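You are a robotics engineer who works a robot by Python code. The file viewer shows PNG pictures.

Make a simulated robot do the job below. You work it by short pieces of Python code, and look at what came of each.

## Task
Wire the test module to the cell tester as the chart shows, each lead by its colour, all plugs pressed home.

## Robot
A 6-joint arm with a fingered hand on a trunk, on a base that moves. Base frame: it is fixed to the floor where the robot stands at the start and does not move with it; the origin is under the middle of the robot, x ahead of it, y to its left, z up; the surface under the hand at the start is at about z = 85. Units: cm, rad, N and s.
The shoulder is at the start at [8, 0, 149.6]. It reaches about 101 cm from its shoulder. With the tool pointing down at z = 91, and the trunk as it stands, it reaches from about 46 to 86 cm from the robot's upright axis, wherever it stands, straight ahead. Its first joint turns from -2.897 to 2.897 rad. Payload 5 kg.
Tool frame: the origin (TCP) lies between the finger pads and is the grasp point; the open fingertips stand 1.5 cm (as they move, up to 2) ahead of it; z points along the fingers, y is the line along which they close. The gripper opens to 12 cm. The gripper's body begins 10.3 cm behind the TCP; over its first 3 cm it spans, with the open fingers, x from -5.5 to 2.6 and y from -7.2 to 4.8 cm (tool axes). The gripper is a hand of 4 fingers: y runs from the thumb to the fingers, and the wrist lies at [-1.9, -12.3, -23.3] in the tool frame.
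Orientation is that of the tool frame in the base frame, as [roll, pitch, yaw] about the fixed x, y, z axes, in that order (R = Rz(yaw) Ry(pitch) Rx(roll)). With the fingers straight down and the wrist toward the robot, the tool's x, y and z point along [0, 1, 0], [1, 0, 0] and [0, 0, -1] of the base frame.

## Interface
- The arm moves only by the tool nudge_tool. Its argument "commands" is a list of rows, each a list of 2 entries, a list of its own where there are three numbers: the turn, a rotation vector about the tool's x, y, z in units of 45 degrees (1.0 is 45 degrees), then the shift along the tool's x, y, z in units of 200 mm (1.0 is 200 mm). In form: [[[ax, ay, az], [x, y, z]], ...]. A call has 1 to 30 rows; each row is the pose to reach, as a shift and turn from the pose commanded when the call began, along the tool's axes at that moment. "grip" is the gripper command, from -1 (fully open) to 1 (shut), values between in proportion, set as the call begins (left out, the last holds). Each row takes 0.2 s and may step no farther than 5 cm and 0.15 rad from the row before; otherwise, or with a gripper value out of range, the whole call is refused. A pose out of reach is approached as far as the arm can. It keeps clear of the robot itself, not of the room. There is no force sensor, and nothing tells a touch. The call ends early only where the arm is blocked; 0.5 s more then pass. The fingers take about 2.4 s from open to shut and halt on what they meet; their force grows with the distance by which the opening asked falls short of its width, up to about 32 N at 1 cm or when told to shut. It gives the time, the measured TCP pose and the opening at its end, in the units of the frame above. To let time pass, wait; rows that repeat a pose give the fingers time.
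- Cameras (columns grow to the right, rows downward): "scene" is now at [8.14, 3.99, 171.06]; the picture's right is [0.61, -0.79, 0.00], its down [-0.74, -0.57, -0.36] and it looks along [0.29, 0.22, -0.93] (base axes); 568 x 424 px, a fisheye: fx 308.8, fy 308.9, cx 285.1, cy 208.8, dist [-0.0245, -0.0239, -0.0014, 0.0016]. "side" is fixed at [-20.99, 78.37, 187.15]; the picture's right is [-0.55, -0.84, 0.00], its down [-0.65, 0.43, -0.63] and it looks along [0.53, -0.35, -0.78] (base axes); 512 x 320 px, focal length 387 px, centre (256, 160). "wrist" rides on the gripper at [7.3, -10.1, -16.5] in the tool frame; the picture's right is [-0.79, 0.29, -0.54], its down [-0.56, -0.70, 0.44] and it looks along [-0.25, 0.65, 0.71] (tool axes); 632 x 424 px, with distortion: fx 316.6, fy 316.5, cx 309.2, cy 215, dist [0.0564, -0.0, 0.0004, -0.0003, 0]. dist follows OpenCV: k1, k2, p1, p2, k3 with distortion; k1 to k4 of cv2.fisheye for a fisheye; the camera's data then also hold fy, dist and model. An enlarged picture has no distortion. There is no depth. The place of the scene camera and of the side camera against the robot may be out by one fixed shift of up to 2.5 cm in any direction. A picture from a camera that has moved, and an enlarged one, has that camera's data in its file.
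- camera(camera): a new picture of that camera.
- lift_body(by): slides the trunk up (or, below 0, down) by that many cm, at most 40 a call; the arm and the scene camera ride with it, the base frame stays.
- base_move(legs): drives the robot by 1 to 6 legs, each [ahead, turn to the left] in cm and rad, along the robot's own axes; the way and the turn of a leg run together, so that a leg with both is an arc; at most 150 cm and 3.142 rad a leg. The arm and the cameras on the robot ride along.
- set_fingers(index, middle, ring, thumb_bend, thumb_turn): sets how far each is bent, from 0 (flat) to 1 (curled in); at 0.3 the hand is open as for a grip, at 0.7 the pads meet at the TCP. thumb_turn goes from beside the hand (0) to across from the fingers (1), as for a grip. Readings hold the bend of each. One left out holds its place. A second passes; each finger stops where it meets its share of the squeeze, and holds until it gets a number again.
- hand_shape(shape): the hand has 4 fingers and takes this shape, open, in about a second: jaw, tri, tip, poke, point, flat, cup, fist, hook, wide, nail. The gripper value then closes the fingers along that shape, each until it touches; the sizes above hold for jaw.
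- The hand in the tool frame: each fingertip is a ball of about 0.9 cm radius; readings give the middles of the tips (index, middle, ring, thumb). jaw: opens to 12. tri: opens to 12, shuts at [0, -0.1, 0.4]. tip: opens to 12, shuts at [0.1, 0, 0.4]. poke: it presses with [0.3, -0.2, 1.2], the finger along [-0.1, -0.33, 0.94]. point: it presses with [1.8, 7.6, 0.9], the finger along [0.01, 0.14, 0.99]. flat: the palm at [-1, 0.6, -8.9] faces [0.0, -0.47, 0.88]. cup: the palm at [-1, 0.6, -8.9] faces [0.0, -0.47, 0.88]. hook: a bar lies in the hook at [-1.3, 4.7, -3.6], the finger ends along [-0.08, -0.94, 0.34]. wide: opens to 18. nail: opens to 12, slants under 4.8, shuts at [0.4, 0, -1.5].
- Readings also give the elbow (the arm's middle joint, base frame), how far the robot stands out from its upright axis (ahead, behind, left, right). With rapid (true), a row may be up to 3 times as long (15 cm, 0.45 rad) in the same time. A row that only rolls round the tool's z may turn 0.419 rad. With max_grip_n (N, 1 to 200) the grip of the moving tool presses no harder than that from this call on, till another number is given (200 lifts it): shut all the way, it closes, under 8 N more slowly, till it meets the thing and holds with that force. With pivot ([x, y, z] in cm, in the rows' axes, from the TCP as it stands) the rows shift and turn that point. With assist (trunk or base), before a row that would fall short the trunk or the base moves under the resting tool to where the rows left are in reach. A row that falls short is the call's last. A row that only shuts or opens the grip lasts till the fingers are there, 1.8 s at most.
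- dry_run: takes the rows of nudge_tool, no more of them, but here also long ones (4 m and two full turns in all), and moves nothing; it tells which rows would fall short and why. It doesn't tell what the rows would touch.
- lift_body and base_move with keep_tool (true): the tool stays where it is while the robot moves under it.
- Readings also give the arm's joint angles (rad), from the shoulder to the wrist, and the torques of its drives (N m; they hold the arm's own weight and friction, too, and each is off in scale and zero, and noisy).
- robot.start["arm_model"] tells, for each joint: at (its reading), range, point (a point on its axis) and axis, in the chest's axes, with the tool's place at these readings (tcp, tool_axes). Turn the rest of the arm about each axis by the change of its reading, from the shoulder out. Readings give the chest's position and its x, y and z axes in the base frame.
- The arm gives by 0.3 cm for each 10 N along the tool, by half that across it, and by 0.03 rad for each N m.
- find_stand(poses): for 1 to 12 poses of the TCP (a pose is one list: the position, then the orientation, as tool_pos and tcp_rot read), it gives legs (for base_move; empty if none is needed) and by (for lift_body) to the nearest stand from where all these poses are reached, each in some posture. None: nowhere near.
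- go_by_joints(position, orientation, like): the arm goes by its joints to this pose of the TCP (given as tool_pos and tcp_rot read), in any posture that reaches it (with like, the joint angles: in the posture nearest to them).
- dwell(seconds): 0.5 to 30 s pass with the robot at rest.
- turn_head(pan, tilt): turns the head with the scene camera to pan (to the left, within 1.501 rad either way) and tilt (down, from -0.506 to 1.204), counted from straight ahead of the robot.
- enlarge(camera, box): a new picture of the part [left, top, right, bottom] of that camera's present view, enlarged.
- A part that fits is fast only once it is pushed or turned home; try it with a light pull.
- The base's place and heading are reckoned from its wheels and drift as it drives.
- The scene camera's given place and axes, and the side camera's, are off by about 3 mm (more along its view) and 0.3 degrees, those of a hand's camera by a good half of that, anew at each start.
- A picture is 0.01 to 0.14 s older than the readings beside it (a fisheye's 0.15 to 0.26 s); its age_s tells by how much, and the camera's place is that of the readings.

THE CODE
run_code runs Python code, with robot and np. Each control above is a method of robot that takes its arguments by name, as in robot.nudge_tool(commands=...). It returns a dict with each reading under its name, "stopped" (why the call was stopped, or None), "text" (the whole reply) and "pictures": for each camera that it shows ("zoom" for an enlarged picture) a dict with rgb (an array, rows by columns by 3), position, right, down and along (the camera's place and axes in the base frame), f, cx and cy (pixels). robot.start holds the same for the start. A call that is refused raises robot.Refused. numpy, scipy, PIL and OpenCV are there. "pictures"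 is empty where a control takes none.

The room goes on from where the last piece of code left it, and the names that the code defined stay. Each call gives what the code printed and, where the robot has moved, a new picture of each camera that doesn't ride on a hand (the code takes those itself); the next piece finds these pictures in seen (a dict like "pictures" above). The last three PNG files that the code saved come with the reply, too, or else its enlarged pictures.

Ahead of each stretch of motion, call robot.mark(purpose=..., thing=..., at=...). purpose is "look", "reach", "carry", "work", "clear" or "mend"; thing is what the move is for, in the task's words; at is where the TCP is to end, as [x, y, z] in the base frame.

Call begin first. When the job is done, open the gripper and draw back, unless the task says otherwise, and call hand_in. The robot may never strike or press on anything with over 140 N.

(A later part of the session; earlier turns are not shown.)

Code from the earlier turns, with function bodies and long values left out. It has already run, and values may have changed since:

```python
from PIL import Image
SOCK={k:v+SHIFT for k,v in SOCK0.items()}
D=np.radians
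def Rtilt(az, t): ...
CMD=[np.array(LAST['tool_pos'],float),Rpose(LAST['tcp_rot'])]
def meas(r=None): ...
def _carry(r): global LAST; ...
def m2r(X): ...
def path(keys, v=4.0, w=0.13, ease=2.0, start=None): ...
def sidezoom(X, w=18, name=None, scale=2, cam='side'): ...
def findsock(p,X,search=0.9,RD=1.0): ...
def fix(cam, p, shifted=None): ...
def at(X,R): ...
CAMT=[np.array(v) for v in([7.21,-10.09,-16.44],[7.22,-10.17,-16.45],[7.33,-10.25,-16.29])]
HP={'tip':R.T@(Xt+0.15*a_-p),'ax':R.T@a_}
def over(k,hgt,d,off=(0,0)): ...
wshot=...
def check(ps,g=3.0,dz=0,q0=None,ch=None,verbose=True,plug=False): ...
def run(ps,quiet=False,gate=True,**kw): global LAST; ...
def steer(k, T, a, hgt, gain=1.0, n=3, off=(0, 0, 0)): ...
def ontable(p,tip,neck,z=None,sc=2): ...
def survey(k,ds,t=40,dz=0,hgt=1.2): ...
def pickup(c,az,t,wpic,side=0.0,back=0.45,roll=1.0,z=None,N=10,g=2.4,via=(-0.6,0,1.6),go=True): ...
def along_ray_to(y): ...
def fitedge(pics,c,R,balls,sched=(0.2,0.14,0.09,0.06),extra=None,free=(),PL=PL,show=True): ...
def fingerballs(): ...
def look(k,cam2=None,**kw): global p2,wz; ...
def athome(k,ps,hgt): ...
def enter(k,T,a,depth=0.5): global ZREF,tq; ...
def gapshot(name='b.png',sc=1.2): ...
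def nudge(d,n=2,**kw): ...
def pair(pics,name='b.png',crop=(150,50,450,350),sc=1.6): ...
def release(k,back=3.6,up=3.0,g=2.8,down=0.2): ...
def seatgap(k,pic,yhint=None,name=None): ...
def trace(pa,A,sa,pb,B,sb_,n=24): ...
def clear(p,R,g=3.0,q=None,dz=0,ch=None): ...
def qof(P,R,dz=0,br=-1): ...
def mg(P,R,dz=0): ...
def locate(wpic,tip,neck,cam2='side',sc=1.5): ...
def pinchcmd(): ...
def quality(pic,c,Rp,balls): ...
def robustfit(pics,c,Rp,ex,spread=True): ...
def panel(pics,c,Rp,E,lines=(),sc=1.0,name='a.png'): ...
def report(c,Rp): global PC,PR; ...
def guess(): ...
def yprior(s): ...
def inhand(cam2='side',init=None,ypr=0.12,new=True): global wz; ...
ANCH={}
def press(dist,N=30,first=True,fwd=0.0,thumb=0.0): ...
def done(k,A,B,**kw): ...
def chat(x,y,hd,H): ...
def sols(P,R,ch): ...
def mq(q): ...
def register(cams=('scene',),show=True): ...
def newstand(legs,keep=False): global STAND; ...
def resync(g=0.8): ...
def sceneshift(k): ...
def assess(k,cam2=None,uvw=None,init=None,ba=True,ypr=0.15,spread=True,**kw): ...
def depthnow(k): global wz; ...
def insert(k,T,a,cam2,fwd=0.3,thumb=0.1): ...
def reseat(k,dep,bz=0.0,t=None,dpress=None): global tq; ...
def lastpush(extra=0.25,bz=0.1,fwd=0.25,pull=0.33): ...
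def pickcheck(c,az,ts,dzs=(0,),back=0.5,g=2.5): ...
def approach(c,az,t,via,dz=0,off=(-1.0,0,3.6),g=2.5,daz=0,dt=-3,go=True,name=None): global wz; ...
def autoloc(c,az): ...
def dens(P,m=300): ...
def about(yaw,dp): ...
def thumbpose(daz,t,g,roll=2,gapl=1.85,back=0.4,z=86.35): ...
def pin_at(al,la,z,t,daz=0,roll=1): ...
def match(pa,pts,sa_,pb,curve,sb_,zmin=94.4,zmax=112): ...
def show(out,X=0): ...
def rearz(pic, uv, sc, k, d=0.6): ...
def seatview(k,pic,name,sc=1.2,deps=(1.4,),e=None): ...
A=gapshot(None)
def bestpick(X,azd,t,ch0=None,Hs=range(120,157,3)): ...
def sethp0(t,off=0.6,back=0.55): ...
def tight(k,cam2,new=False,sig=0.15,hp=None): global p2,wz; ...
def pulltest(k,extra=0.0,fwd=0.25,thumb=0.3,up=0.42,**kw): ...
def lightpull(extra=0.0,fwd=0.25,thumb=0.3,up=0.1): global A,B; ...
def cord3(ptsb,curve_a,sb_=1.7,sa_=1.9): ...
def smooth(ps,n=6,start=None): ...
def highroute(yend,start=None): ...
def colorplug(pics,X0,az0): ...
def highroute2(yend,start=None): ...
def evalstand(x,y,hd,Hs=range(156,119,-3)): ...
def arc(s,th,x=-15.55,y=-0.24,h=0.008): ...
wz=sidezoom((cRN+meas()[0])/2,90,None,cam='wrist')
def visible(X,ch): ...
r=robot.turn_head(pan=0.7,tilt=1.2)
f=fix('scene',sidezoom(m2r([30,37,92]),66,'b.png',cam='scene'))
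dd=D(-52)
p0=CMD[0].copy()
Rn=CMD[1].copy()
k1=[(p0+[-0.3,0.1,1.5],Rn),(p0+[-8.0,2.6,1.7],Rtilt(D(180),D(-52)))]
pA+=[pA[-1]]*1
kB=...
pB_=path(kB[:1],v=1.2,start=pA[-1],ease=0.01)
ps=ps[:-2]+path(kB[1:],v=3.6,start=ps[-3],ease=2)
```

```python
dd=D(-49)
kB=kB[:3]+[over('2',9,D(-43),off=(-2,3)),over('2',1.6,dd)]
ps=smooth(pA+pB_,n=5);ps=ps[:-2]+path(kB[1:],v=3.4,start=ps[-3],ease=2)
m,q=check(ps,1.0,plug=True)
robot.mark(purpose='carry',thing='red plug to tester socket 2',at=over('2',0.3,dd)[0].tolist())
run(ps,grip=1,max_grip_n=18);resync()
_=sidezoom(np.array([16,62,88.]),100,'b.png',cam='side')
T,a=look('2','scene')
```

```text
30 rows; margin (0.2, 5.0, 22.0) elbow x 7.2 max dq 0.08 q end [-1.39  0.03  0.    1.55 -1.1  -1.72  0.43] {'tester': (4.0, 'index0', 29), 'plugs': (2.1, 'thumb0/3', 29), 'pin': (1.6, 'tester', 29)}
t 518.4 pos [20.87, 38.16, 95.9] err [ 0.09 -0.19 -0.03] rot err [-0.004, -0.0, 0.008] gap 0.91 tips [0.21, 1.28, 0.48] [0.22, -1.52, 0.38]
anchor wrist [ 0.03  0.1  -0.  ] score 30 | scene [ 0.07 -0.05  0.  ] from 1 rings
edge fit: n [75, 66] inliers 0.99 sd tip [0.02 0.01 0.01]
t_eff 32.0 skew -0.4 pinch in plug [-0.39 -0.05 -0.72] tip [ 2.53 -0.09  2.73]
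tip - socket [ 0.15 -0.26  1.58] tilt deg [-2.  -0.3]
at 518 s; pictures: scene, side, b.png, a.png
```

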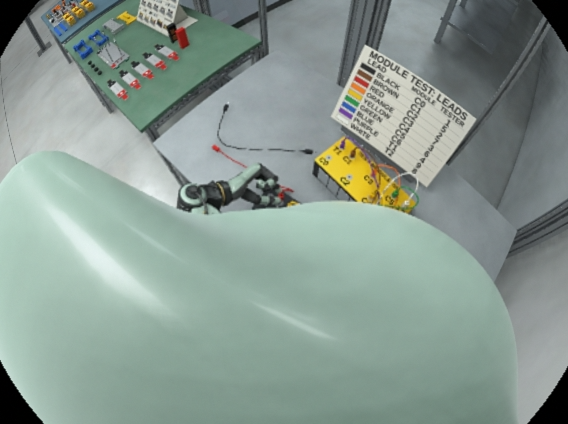

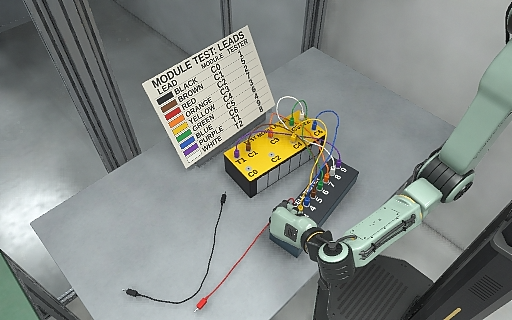

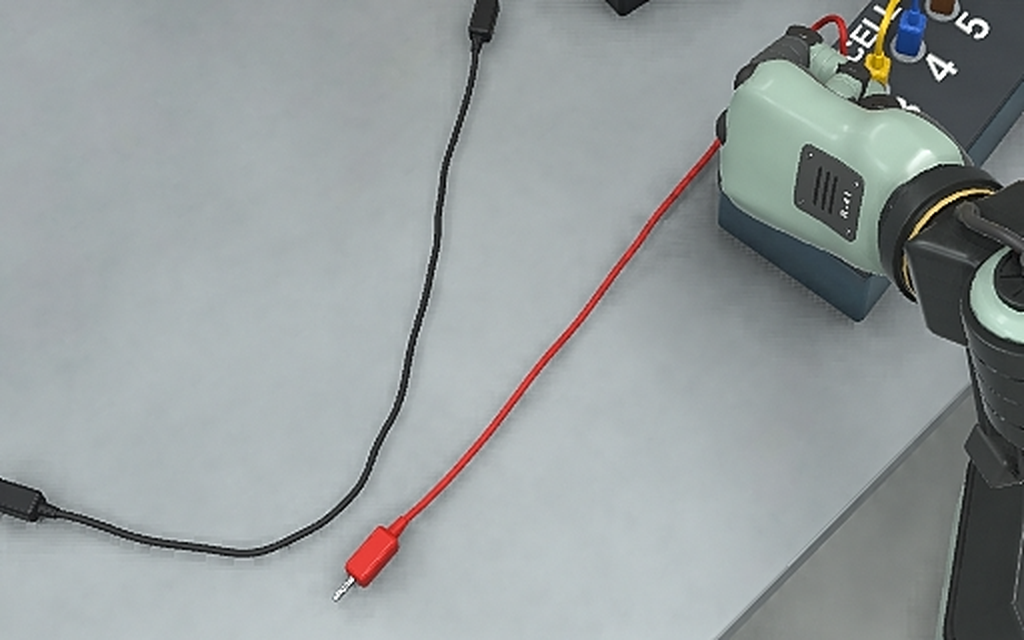

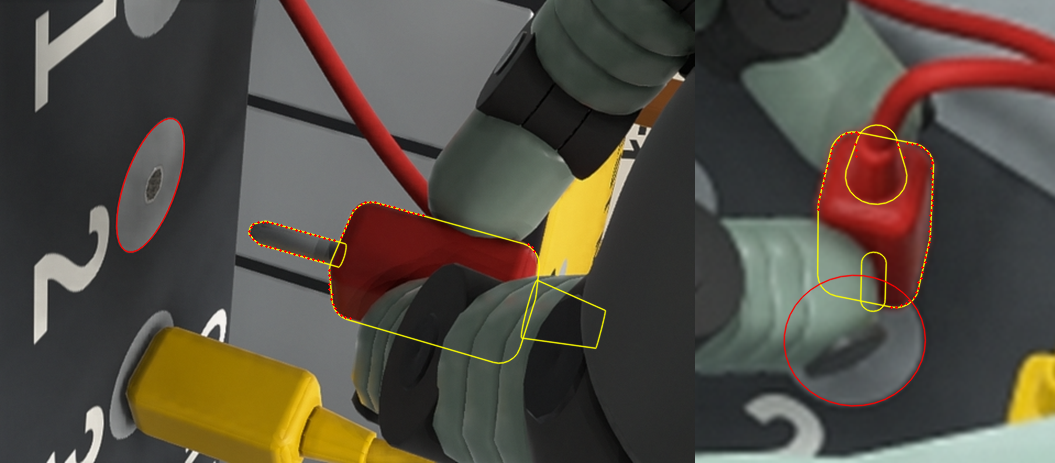

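```python
run(steer('2',T,a,0.33,gain=0.8,n=3));T,a=tight('2','scene',new=True)
```

```text
t 519.6 pos [20.53, 38.57, 94.82] err [-0.07  0.12  0.17] rot err [0.003, 0.002, -0.006] gap 0.93 tips [0.21, 1.28, 0.48] [0.22, -1.52, 0.38]
ring 30 anchor [0.06 0.15 0.02] propagated [-0.1   0.17  0.5 ]
edge fit: n [72, 63] inliers 0.97 sd tip [0.02 0.01 0.01]
t_eff 32.3 skew -0.8 pinch in plug [-0.56 -0.07 -0.73] tip [ 2.67 -0.12  2.85]
tip - socket [-0.11  0.13  0.33] tilt deg [-0.6 -0.3]
at 520 s; pictures: scene, side, a.png
```

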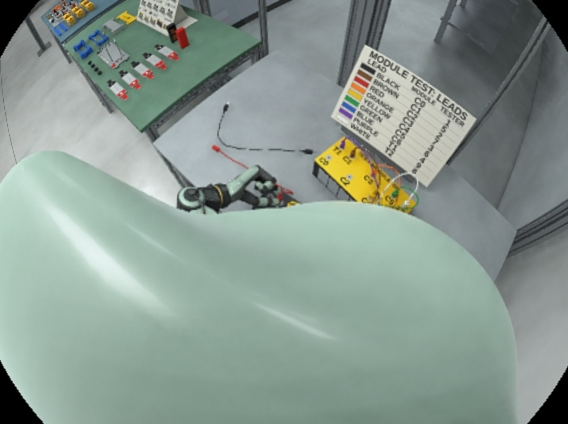

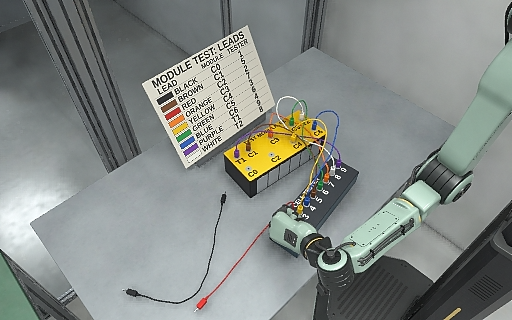

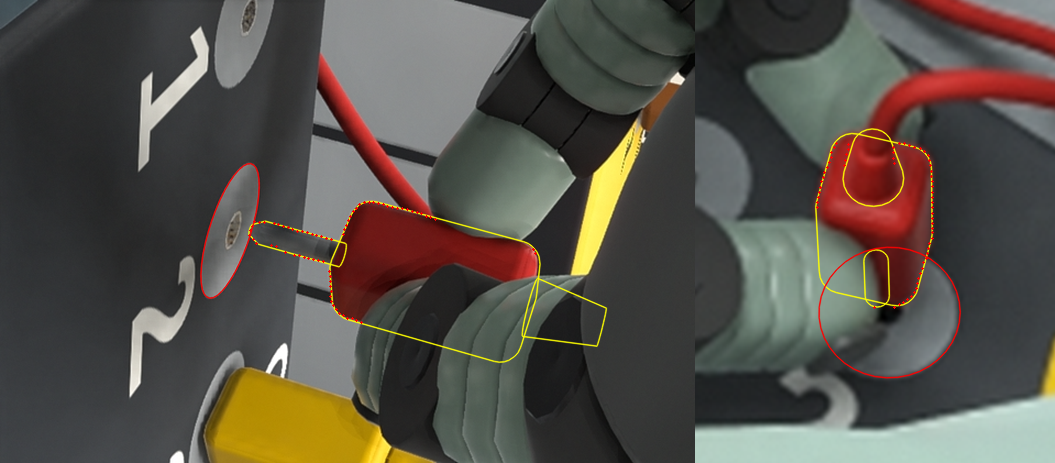

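```python
enter('2',T,a,0.56);gapshot('b.png',1.0);depthnow('2')
```

```text
t 521.3 pos [20.81, 38.23, 94.02] err [ 0.13 -0.07  0.26] rot err [0.003, -0.001, -0.005] gap 0.94 tips [0.21, 1.28, 0.48] [0.22, -1.52, 0.38]
force [-2.11  0.66  3.04]
depth 0.34 tilt [-3.7  0.1] q 67 ring 28
at 521 s; pictures: scene, side, b.png
```

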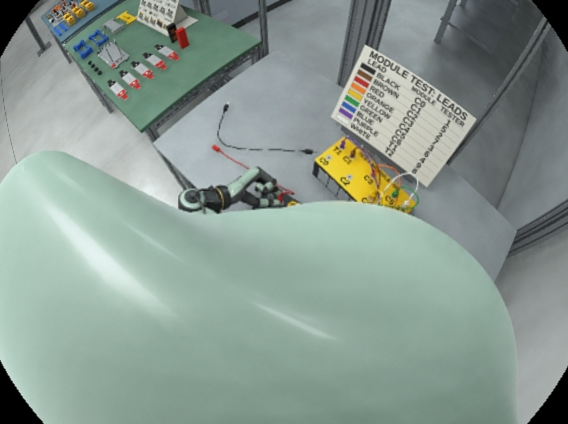

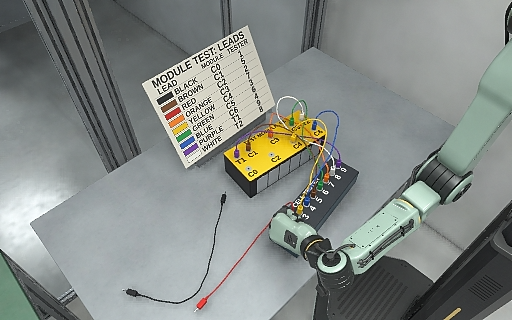

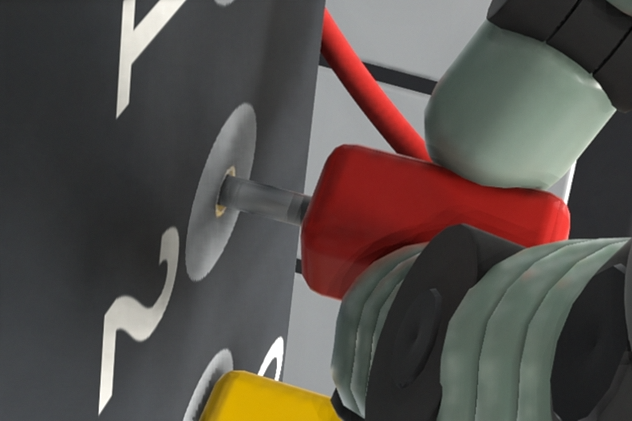

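```python
press(2.2,fwd=0.15,thumb=0.45);gapshot('b.png',1.2);depthnow('2')
```

```text
t 523.2 pos [20.26, 38.34, 92.36] err [-0.18  0.45  0.8 ] rot err [0.009, -0.014, -0.003] gap 0.92 tips [0.16, 1.36, 0.53] [-0.29, -1.23, 0.18]
force [ 2.07  3.23 22.94]
depth 1.38 tilt [-2.2  0.5] q 34 ring 15
at 523 s; pictures: scene, side, b.png
```

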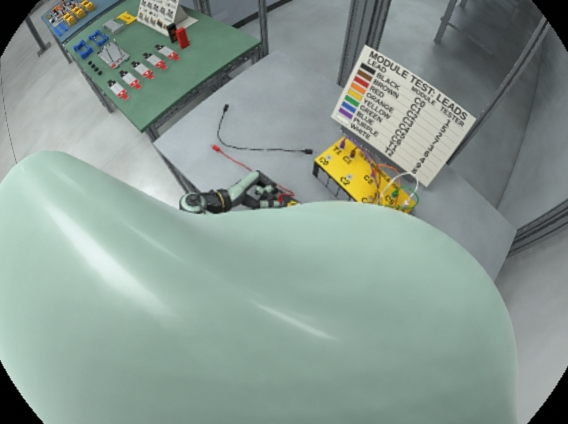

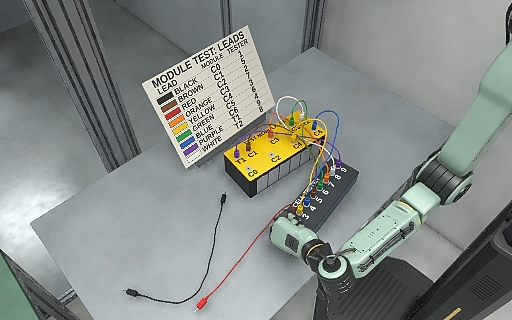

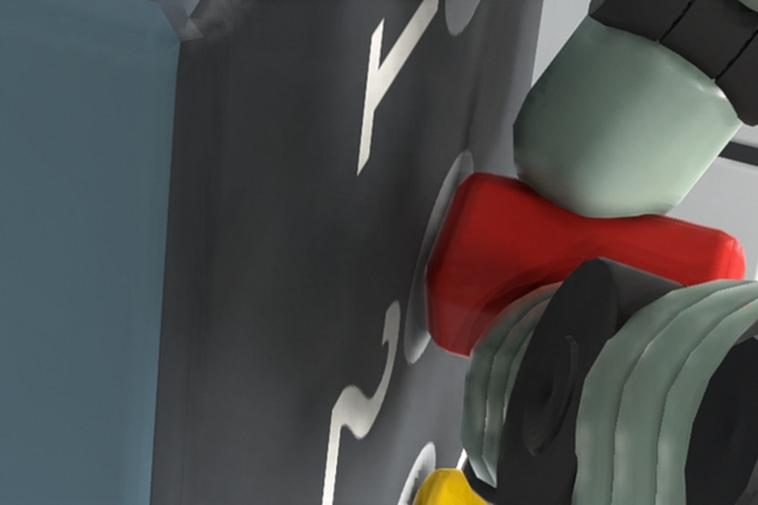

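```python
lightpull(0.0,fwd=0.2,thumb=0.35,up=0.2)
```

```text
t 524.1 pos [20.45, 38.43, 92.67] err [-0.12  0.16  0.11] rot err [0.003, -0.002, -0.004] gap 0.89 tips [0.15, 1.24, 0.45] [-0.11, -1.22, 0.12]
force [-3.79  1.64  1.17]
t 524.5 pos [20.51, 38.33, 92.74] err [-0.06  0.06 -0.02] rot err [0.004, 0.001, -0.003] gap 0.89 tips [0.15, 1.24, 0.45] [-0.11, -1.22, 0.12]
force [-3.46  1.34 -6.78]
tool rose 0.38
at 525 s; pictures: scene, side, b.png
```

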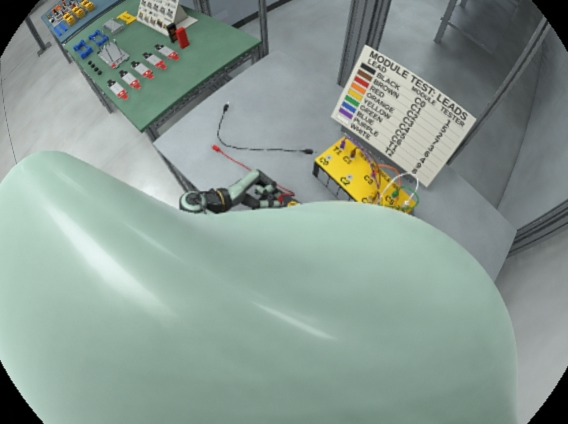

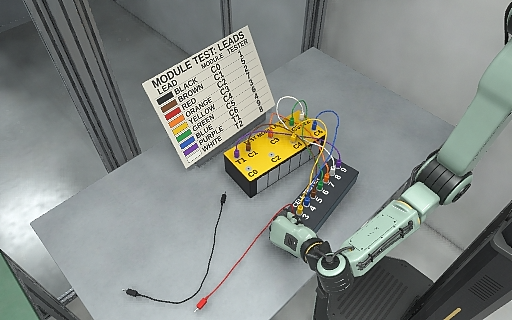

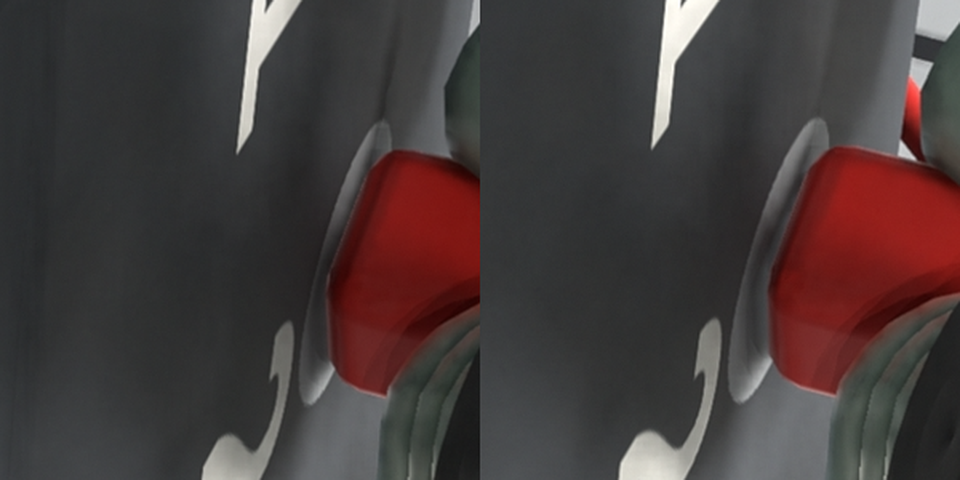

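```python
fw=CMD[1][:,2].copy();fw[2]=0;fw/=np.linalg.norm(fw);th=np.array([fw[1],-fw[0],0])
nudge(np.array([0,0,-1.05])+0.15*fw+0.3*th,3);B=gapshot(None)
CMD[0]=CMD[0]+np.array([0,0,0.75])-0.15*fw-0.3*th
done('2',A,B,down=0.0)
pr=sidezoom(np.array([15,72,85.6]),30,'b.png',cam='side')
```

```text
t 525.5 pos [20.4, 38.33, 92.35] err [-0.05  0.37  0.64] rot err [0.008, -0.011, -0.003] gap 0.9 tips [0.15, 1.39, 0.51] [-0.39, -1.23, 0.14]
force [ 3.01  1.86 14.74]
t 528.1 pos [18.18, 40.77, 94.74] err [ 0.   -0.19 -0.72] rot err [0.001, -0.001, -0.004] gap 2.53 tips [0.1, 2.28, 0.54] [0.01, -2.35, 0.4]
2 gap -0.049 good pts 70 ring score 22 tilt [-0.7  0.4]
at 528 s; pictures: scene, side, a.png, b.png
```

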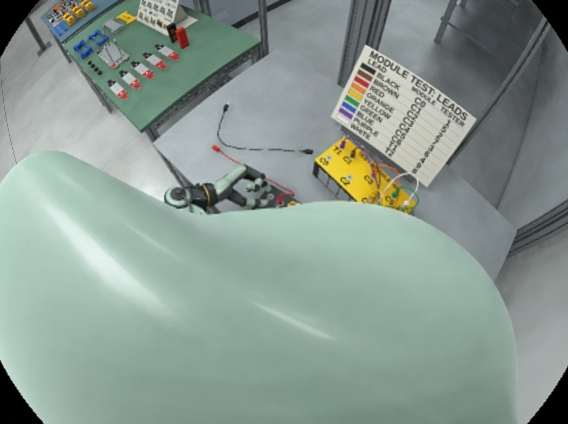

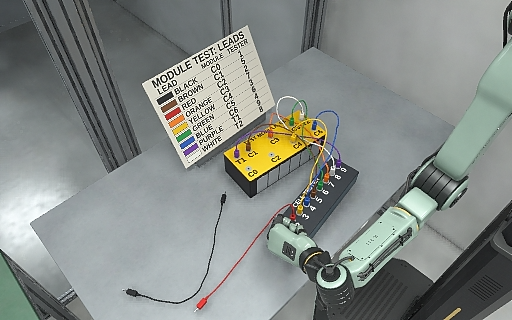

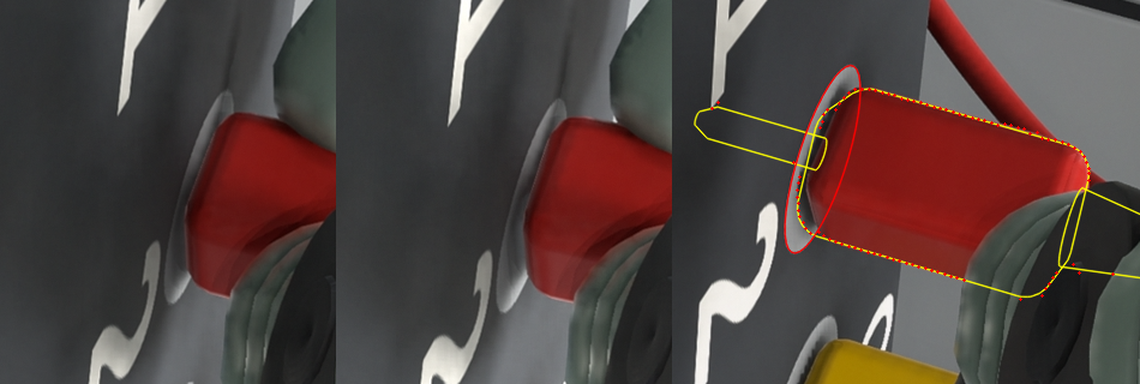

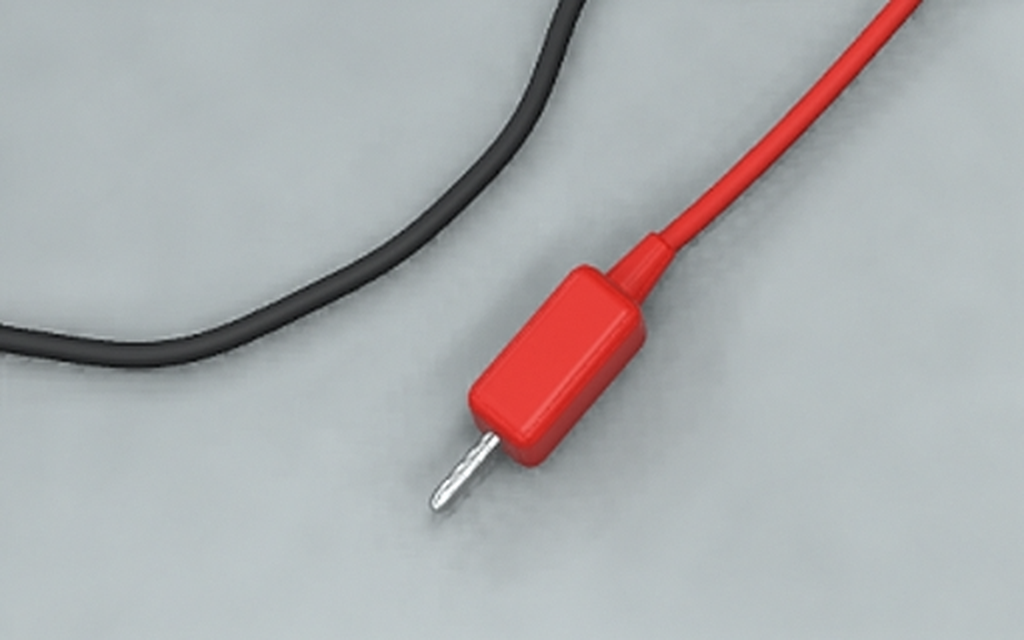

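```python
CMD[0]=CMD[0]-(np.array([0,0,0.75])-0.15*fw-0.3*th);print(meas()[0]-CMD[0])
z_=sidezoom(m2r((SOCK['2']*0.7+SOCK['3']*0.3)+[0,0,0.6]),62,None,cam='wrist')
im=np.asarray(z_['rgb']).astype(np.float32)/255;im=(im**0.6*255).astype(np.uint8);Image.fromarray(im).resize((1264,848),Image.LANCZOS).save('a.png')
c,az=ontable(fix('side',pr),(435,510),(666,241))
```

```text
[0.13 0.13 0.03]
centre [16.52 69.8  85.58] az 108.9 len 5.20
at 528 s; pictures: a.png
```

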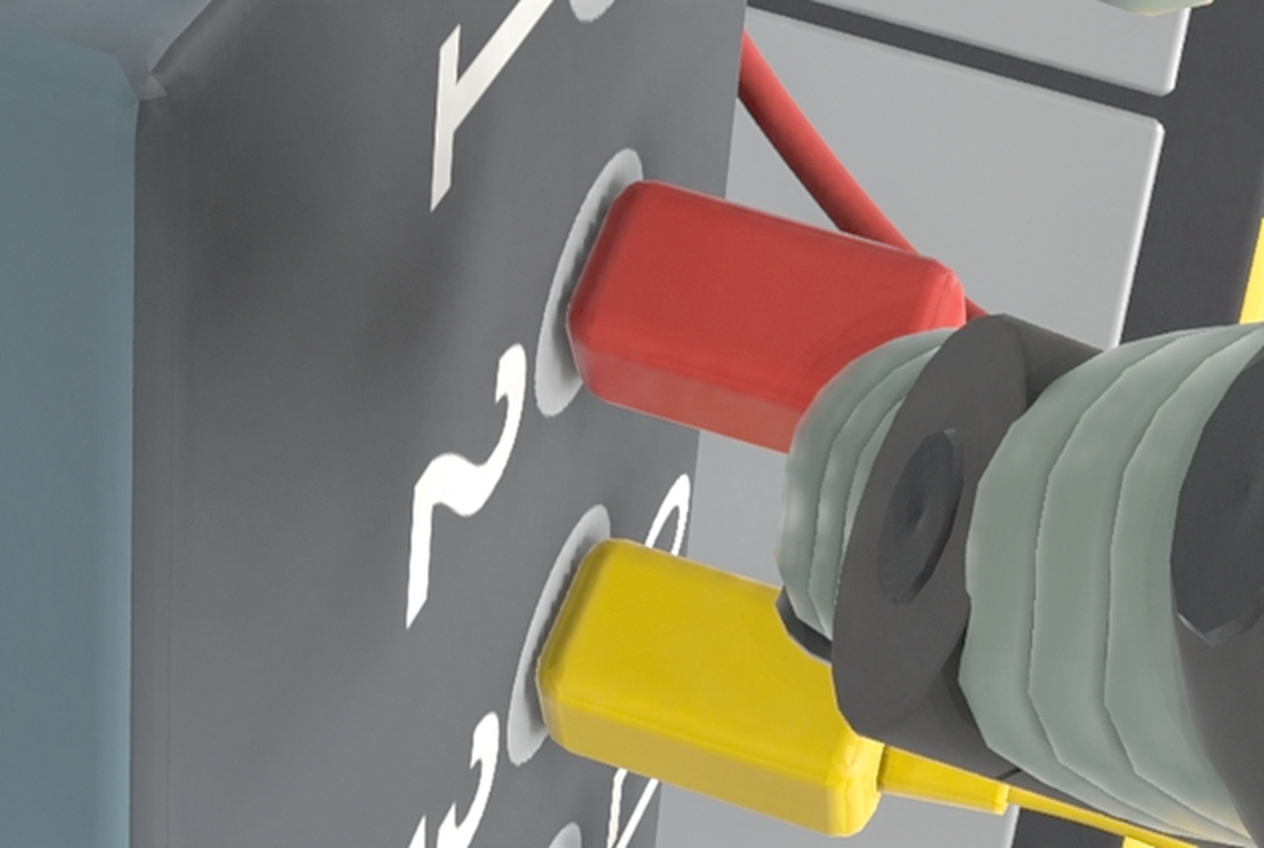

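```python
pickcheck(c,az,(38,40,42),dzs=(0,-4,-8))
survey('C2',(-45,-52,-58,-64,-70,30,40),t=35)
via=[(np.array([15,47,101.]),Rtilt(D(124),D(-35))),(np.array([15,59,99.]),Rtilt(D(114),D(8)))]
approach(c,az,D(40),via,dz=0,off=(-1,0.2,3.4),go=False)
```

```text
t 38 [(0, 0.42), (-4, 0.4), (-8, 0.39)] {}
t 40 [(0, 0.42), (-4, 0.39), (-8, 0.38)] {}
t 42 [(0, 0.41), (-4, 0.39), (-8, 0.38)] {}
-45 q [-0.77 -0.06  0.    1.76 -0.98 -1.17  0.02] m 0.80 elbow 8.9 side tip/neck -1.1 -1.3 scene -0.2 1.0 {}
-52 q [-0.8   0.    0.    1.69 -1.03 -1.29  0.1 ] m 0.72 elbow 10.7 side tip/neck -2.2 -1.2 scene -0.1 1.0 {'plugs': (2.6, 'middle1/C1')}
-58 q [-0.81  0.06  0.    1.63 -1.06 -1.38  0.17] m 0.63 elbow 12.3 side tip/neck -3.3 -0.7 scene -0.1 1.0 {'plugs': (2.2, 'middle1/C1'), 'cord': (2.5, 'middle1/brown')}
-64 q [-0.81  0.11  0.    1.56 -1.08 -1.47  0.23] m 0.54 elbow 13.9 side tip/neck -3.2 -0.6 scene 0.0 1.0 {'plugs': (1.8, 'middle1/C1'), 'cord': (2.0, 'middle1/brown')}
-70 q [-0.81  0.17  0.    1.48 -1.09 -1.55  0.29] m 0.46 elbow 15.5 side tip/neck -2.2 -0.3 scene 0.1 1.0 {'plugs': (1.4, 'middle1/C1'), 'cord': (1.5, 'middle1/brown')}
30 q [ 0.05 -0.17  0.    1.86  1.   -1.22 -2.4 ] m 0.61 elbow 5.1 side tip/neck -0.3 -0.1 scene -1.9 -0.5 {'plugs': (2.5, 'thumb1/C4'), 'cord': (2.0, 'cam0/purple')}
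40 q [ 0.11 -0.08  0.    1.78  1.06 -1.42 -2.52] m 0.49 elbow 8.5 side tip/neck -0.1 0.6 scene -1.9 -0.8 {'plugs': (1.6, 'thumb1/C4')}
15 rows; margin (0.16, 5.0, 2.0) elbow x 8.8 max dq 0.23 q end [-1.15  0.21  0.    1.2  -0.52 -0.62  1.57] {'tester': (3.5, 'index0', 0), 'table': (3.2, 'index0', 14), 'plugs': (3.0, 'index0/2', 0)}
at 528 s; pictures: none, as the robot has not moved
```

```python
c,az=approach(c,az,D(40),via,dz=0,off=(-1,0.2,3.4),name='red lead, free plug')
```

```text
15 rows; margin (0.16, 5.0, 2.0) elbow x 8.8 max dq 0.23 q end [-1.15  0.21  0.    1.2  -0.52 -0.62  1.57] {'tester': (3.5, 'index0', 0), 'table': (3.2, 'index0', 14), 'plugs': (3.0, 'index0/2', 0)}
t 531.6 pos [16.81, 68.56, 89.48] err [0.02 0.02 0.19] rot err [0.001, 0.001, -0.006] gap 2.47 tips [0.12, 2.26, 0.47] [-0.01, -2.34, 0.35]
plug at [16.43 69.99 85.58] az 107.6 q 73 moved [-0.09  0.19 -0.  ]
at 532 s; pictures: scene, side, a.png
```

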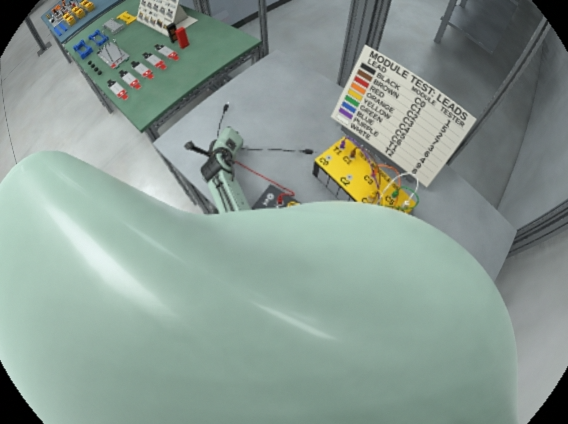

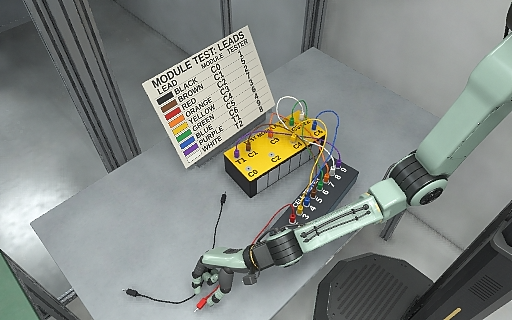

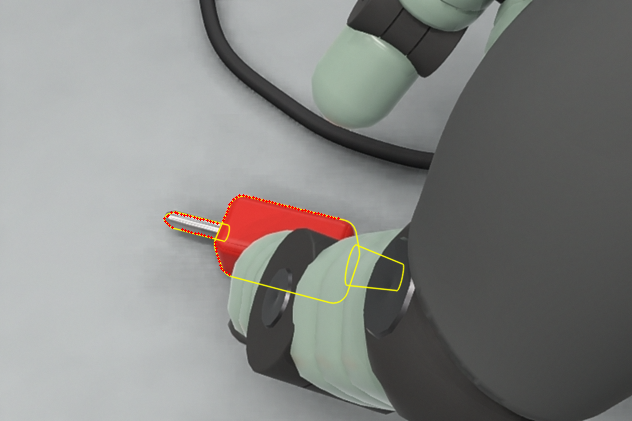

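```python
pickup(c,az+D(1),D(40),wz,back=0.6,roll=1.5,z=86.08,N=12,g=2.5)
sethp0(40);inhand(None);along_ray_to(-0.25)
pr=sidezoom(np.array([25,48,92.]),75,'b.png',cam='side')
```

```text
5 rows; margin (1.0, 3.0, 4.0) elbow x 13.0 max dq 0.07 q end [-1.15  0.24  0.    1.03 -0.67 -0.46  1.76] {'table': (0.3, 'thumb0', 4)}
t 533.0 pos [16.85, 69.12, 86.7] err [ 0.1  -0.04  0.28] rot err [0.004, -0.002, -0.002] gap 2.52 tips [0.12, 2.26, 0.47] [0.04, -2.31, 0.39]
tips [[18.88, 70.21, 86.49], [14.58, 68.66, 86.36]] aim [16.62 69.42 86.08]
t 534.5 pos [16.84, 69.13, 86.66] err [ 0.09 -0.03  0.24] rot err [0.003, 0.002, -0.001] gap 0.75 tips [0.22, 1.15, 0.48] [0.07, -1.62, 0.31]
edge fit: n [71] inliers 1.00 sd tip [0.05 0.07 0.12]
centre [16.54 70.17 85.18] elev -1.1
t_eff 41.1 skew -4.1 pinch in plug [-0.72 -0.4  -1.23] tip [ 1.98 -0.19  3.66]
tip [ 2.11 -0.45  3.15]
at 534 s; pictures: scene, side, a.png, b.png
```

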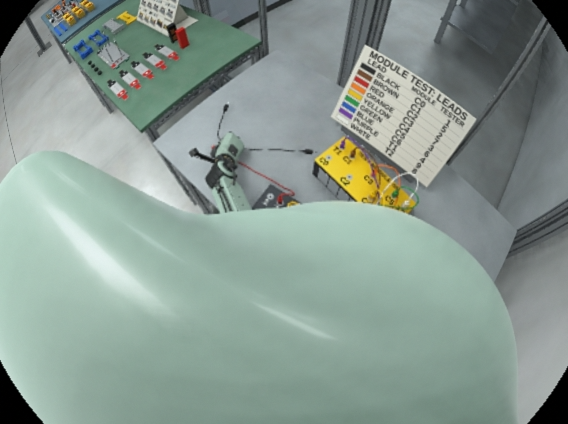

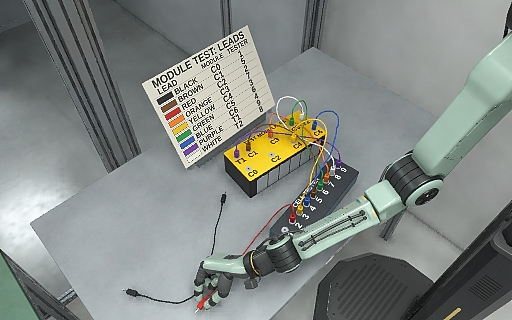

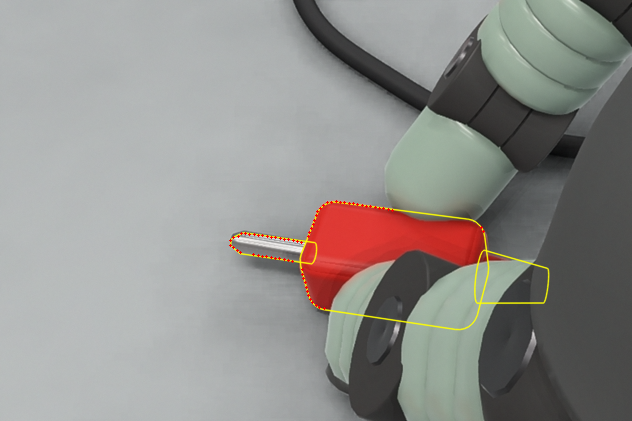

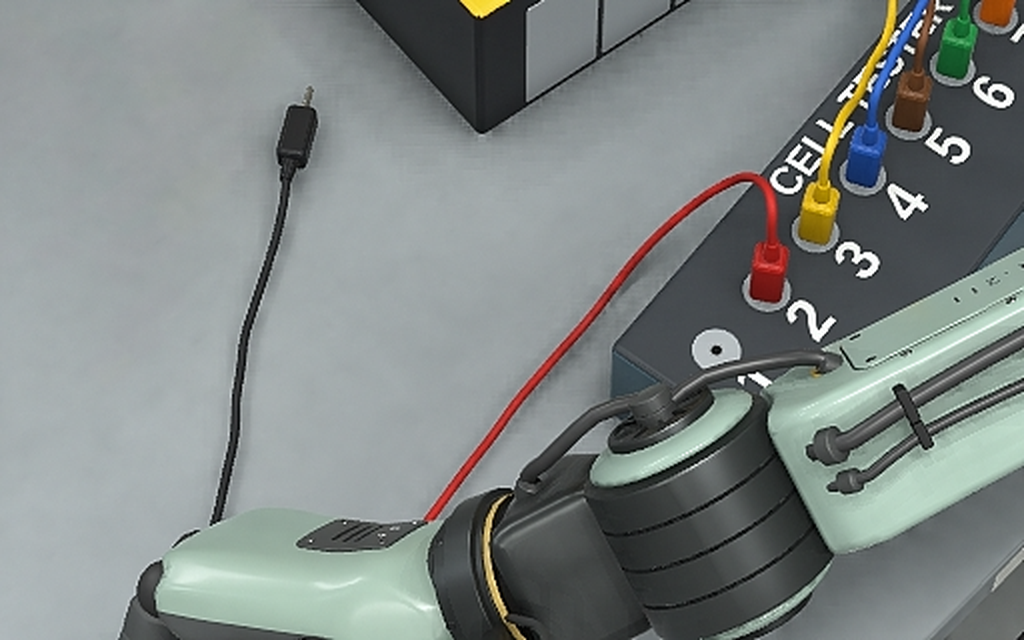

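```python
resync();dd=D(-55);sethp0(37,back=0.6)
keys=[at([17.2,68,91],Rtilt(D(109),D(36))),at([22,60,104],Rtilt(D(113),D(-5))),at([32,46,114],Rtilt(D(121),D(-45))),over('C2',14,dd,off=(-0.8,1.5)),over('C2',6,dd)]
ps=path(keys,v=4.0,w=0.13);m,q=check(ps,1.0,plug=True)
if m>0.05:
    robot.mark(purpose='carry',thing='red plug to module socket C2',at=over('C2',0.3,dd)[0].tolist())
    run(ps,grip=1,max_grip_n=18);resync()
    _=sidezoom(m2r(SOCK['C2']+[-6,0,4]),70,'b.png',cam='scene');_=sidezoom(np.array([32,35,96.]),75,'c.png',cam='side')
    inhand('scene')
```

```text
21 rows; margin (0.14, 5.0, 11.0) elbow x 11.7 max dq 0.22 q end [-0.79  0.03  0.    1.81 -0.99 -1.41  0.01] {'table': (1.5, 'index0', 0), 'cord': (5.2, 'index0/brown', 20), 'pin': (0.9, 'table', 0)}
t 539.2 pos [41.89, 31.58, 104.27] err [0.12 0.29 0.01] rot err [-0.001, -0.004, 0.004] gap 0.68 tips [0.22, 1.15, 0.48] [0.18, -1.54, 0.27]
edge fit: n [74, 32] inliers 0.94 sd tip [0.03 0.01 0.01]
centre [ 42.35  30.42 103.27] elev -87.6
t_eff 38.8 skew 1.2 pinch in plug [-0.65  0.06 -1.02] tip [ 2.26 -0.24  3.33]
at 539 s; pictures: scene, side, b.png, c.png, a.png
```

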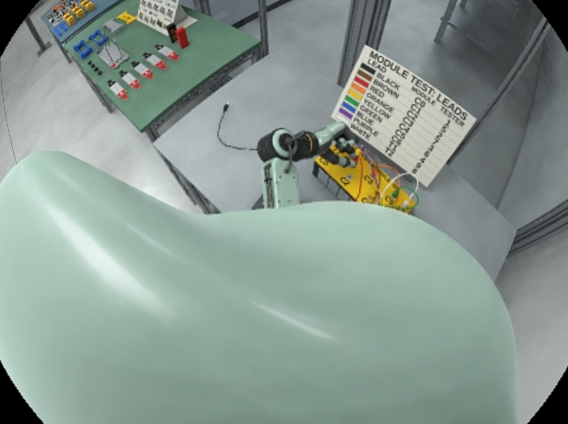

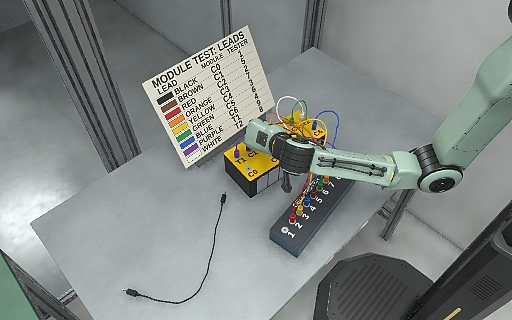

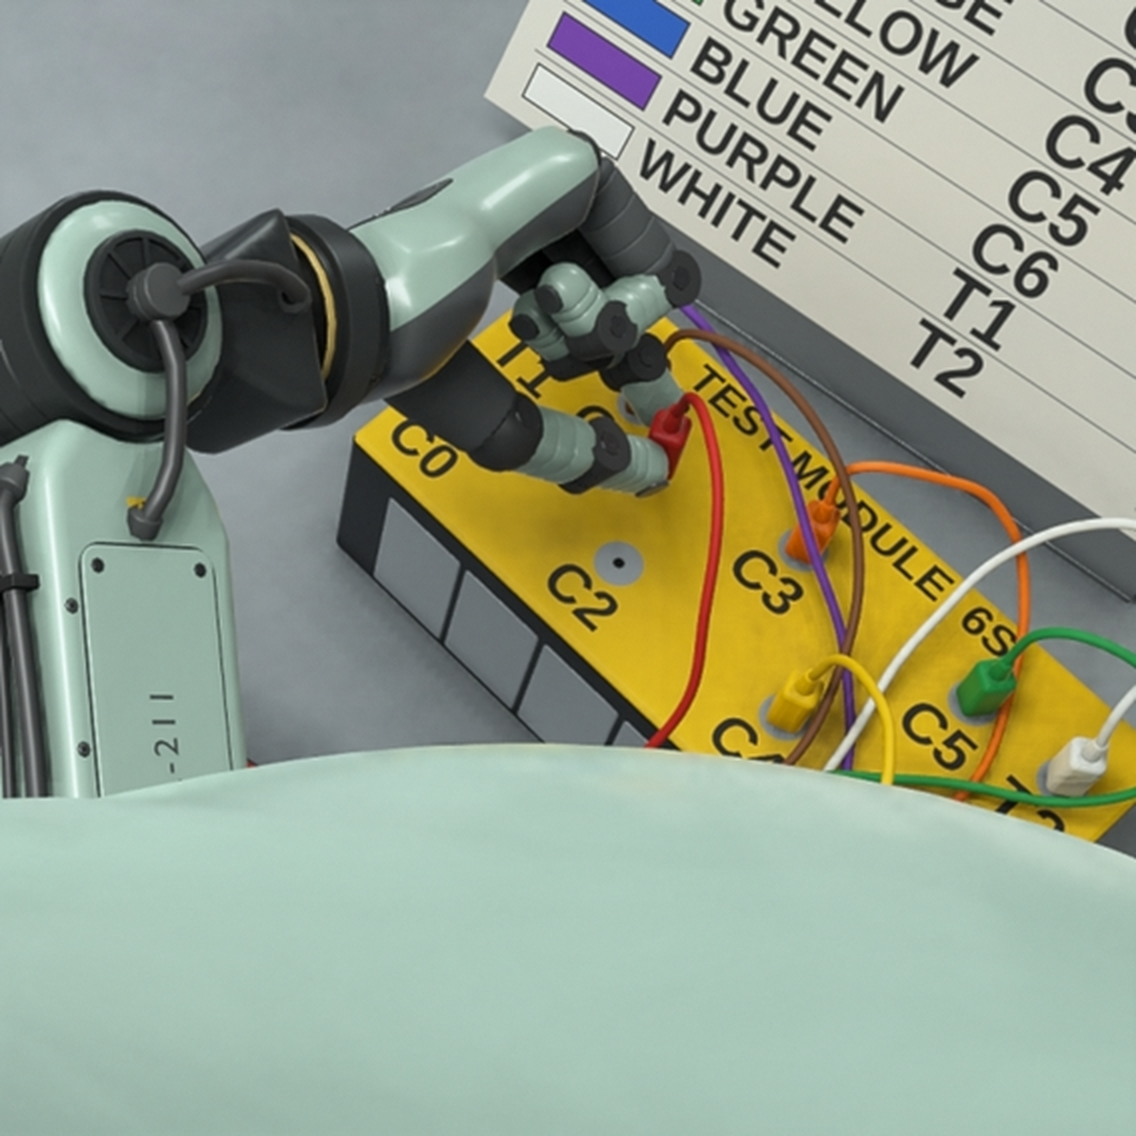

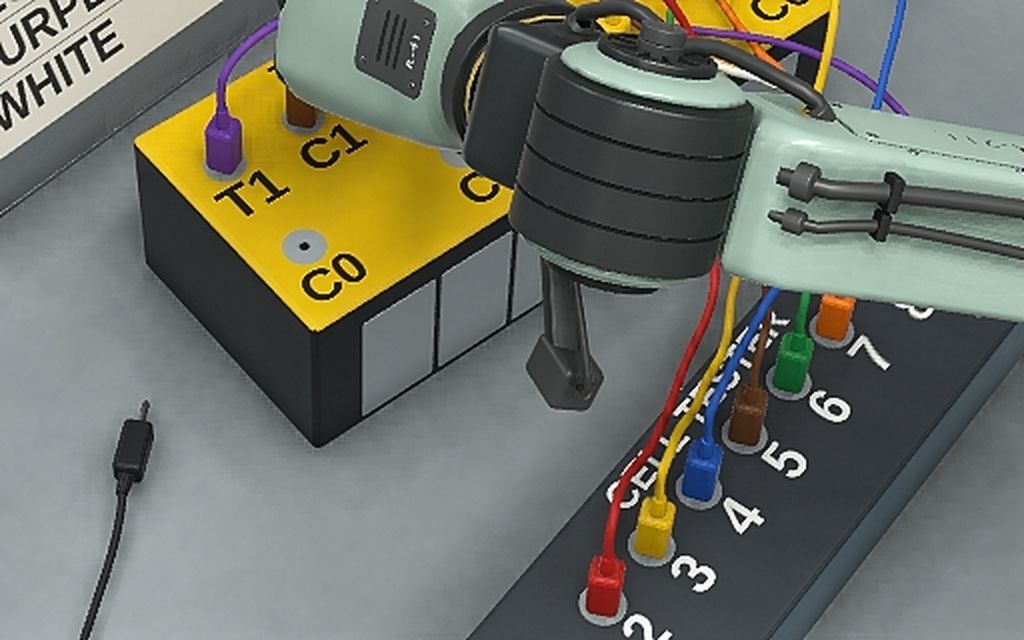

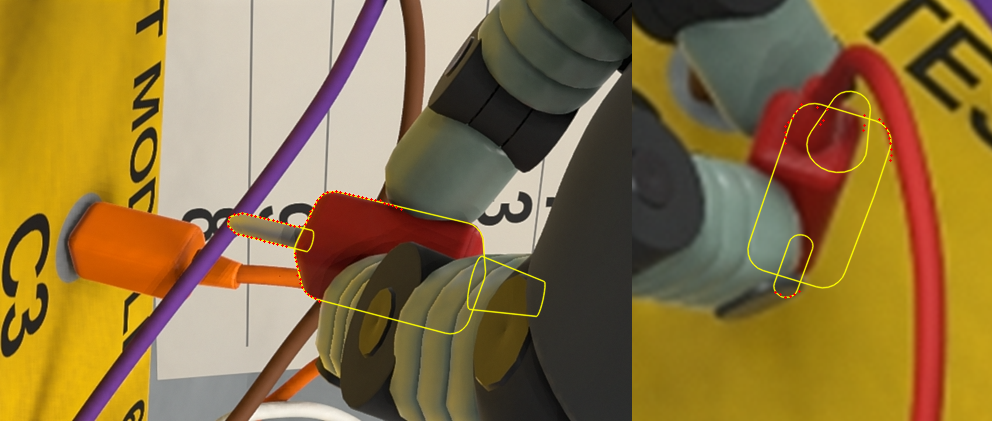

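```python
cam=np.mean(CAMT,0);v=HP['tip']-cam;v/=np.linalg.norm(v);HP['tip']=HP['tip']-0.55*v
T,a=tight('C2','scene',new=True) if False else (None,None)
wz=wshot();c0,R0=guess();w=fix('wrist',wz);f=fix('scene',sidezoom(c0,46,cam='scene'));f['position']=f['position']+ANCH['scene'];balls=fingerballs()
c1,R1,_,E=fitedge([w,f],c0,R0,balls,(0.2,0.14,0.1,0.06),extra=lambda c,R:[R[:,2]@R0[:,1]/0.1]);report(c1,R1);panel([w,f],c1,R1,E)
```

```text
edge fit: n [79, 60] inliers 0.94 sd tip [0.02 0.01 0.01]
t_eff 38.0 skew 1.7 pinch in plug [-0.48  0.31 -0.68] tip [ 2.39 -0.45  2.91]
at 539 s; pictures: a.png
```

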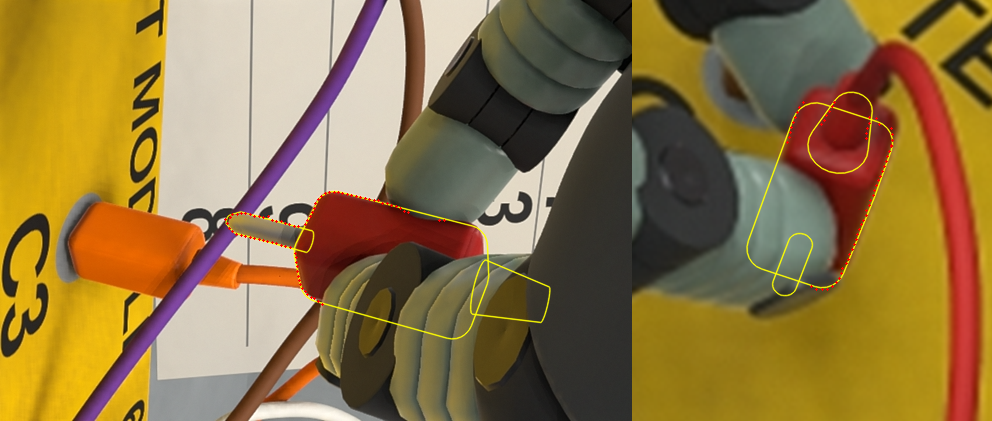

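```python
ps=path([over('C2',1.0,dd)],v=2.0);m,q=check(ps,1.0,plug=True)
run(ps);resync();T,a=look('C2','scene')
```

```text
5 rows; margin (0.61, 5.0, 0.0) elbow x 11.8 max dq 0.04 q end [-0.78  0.04  0.    1.68 -0.97 -1.34  0.1 ] {'module': (3.5, 'index0', 4), 'plugs': (2.9, 'index0/C1', 4), 'cord': (2.9, 'middle1/brown', 4), 'pin': (1.1, 'module', 4)}
t 540.9 pos [42.13, 31.43, 99.11] err [ 0.05 -0.05 -0.09] rot err [-0.002, -0.0, -0.001] gap 0.95 tips [0.32, 1.22, 0.52] [0.34, -1.66, 0.29]
anchor wrist [0.13 0.13 0.12] score 30 | scene [ 0.07 -0.05  0.  ] from 0 rings
edge fit: n [76, 59] inliers 0.96 sd tip [0.03 0.02 0.01]
t_eff 38.0 skew 1.7 pinch in plug [-0.55 -0.07 -0.6 ] tip [ 2.6  -0.1   2.94]
tip - socket [0.28 0.23 0.73] tilt deg [ 0.1 -0.2]
at 541 s; pictures: scene, side, a.png
```

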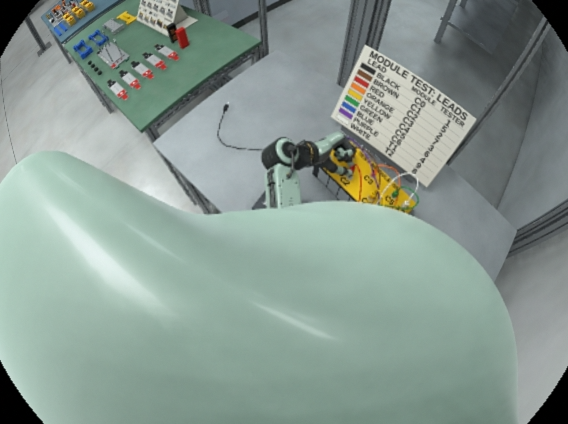

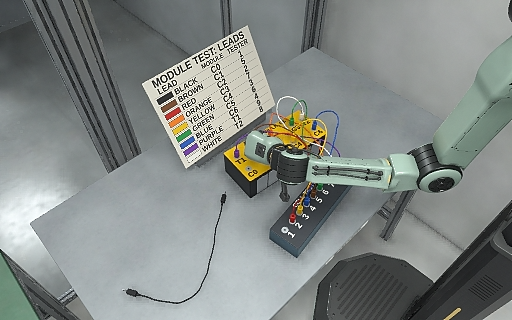

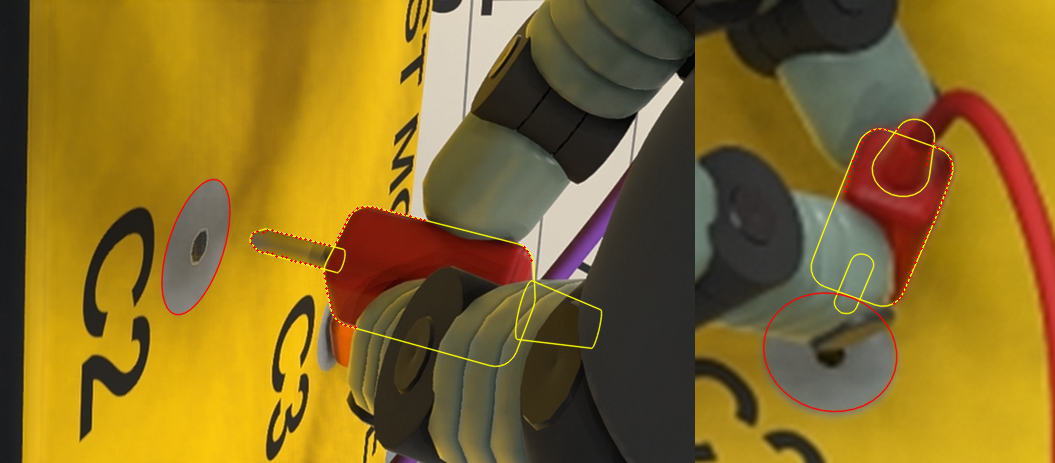

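```python
ANCH['scene']=np.array([0.11,-0.03,0])
run(steer('C2',T,a,0.3,gain=0.8,n=3));T,a=tight('C2','scene',new=True)
```

```text
t 541.8 pos [41.88, 31.0, 98.69] err [ 0.03 -0.2  -0.01] rot err [-0.002, 0.0, 0.002] gap 0.75 tips [0.24, 1.21, 0.51] [0.13, -1.55, 0.26]
ring 30 anchor [ 0.03 -0.01  0.08] propagated [ 0.02 -0.2   0.31]
edge fit: n [78, 56] inliers 0.87 sd tip [0.04 0.02 0.01]
t_eff 37.9 skew -1.7 pinch in plug [-0.51 -0.05 -0.48] tip [ 2.49 -0.27  2.8 ]
tip - socket [-0.14 -0.26  0.48] tilt deg [-2.8 -2. ]
at 542 s; pictures: scene, side, a.png
```

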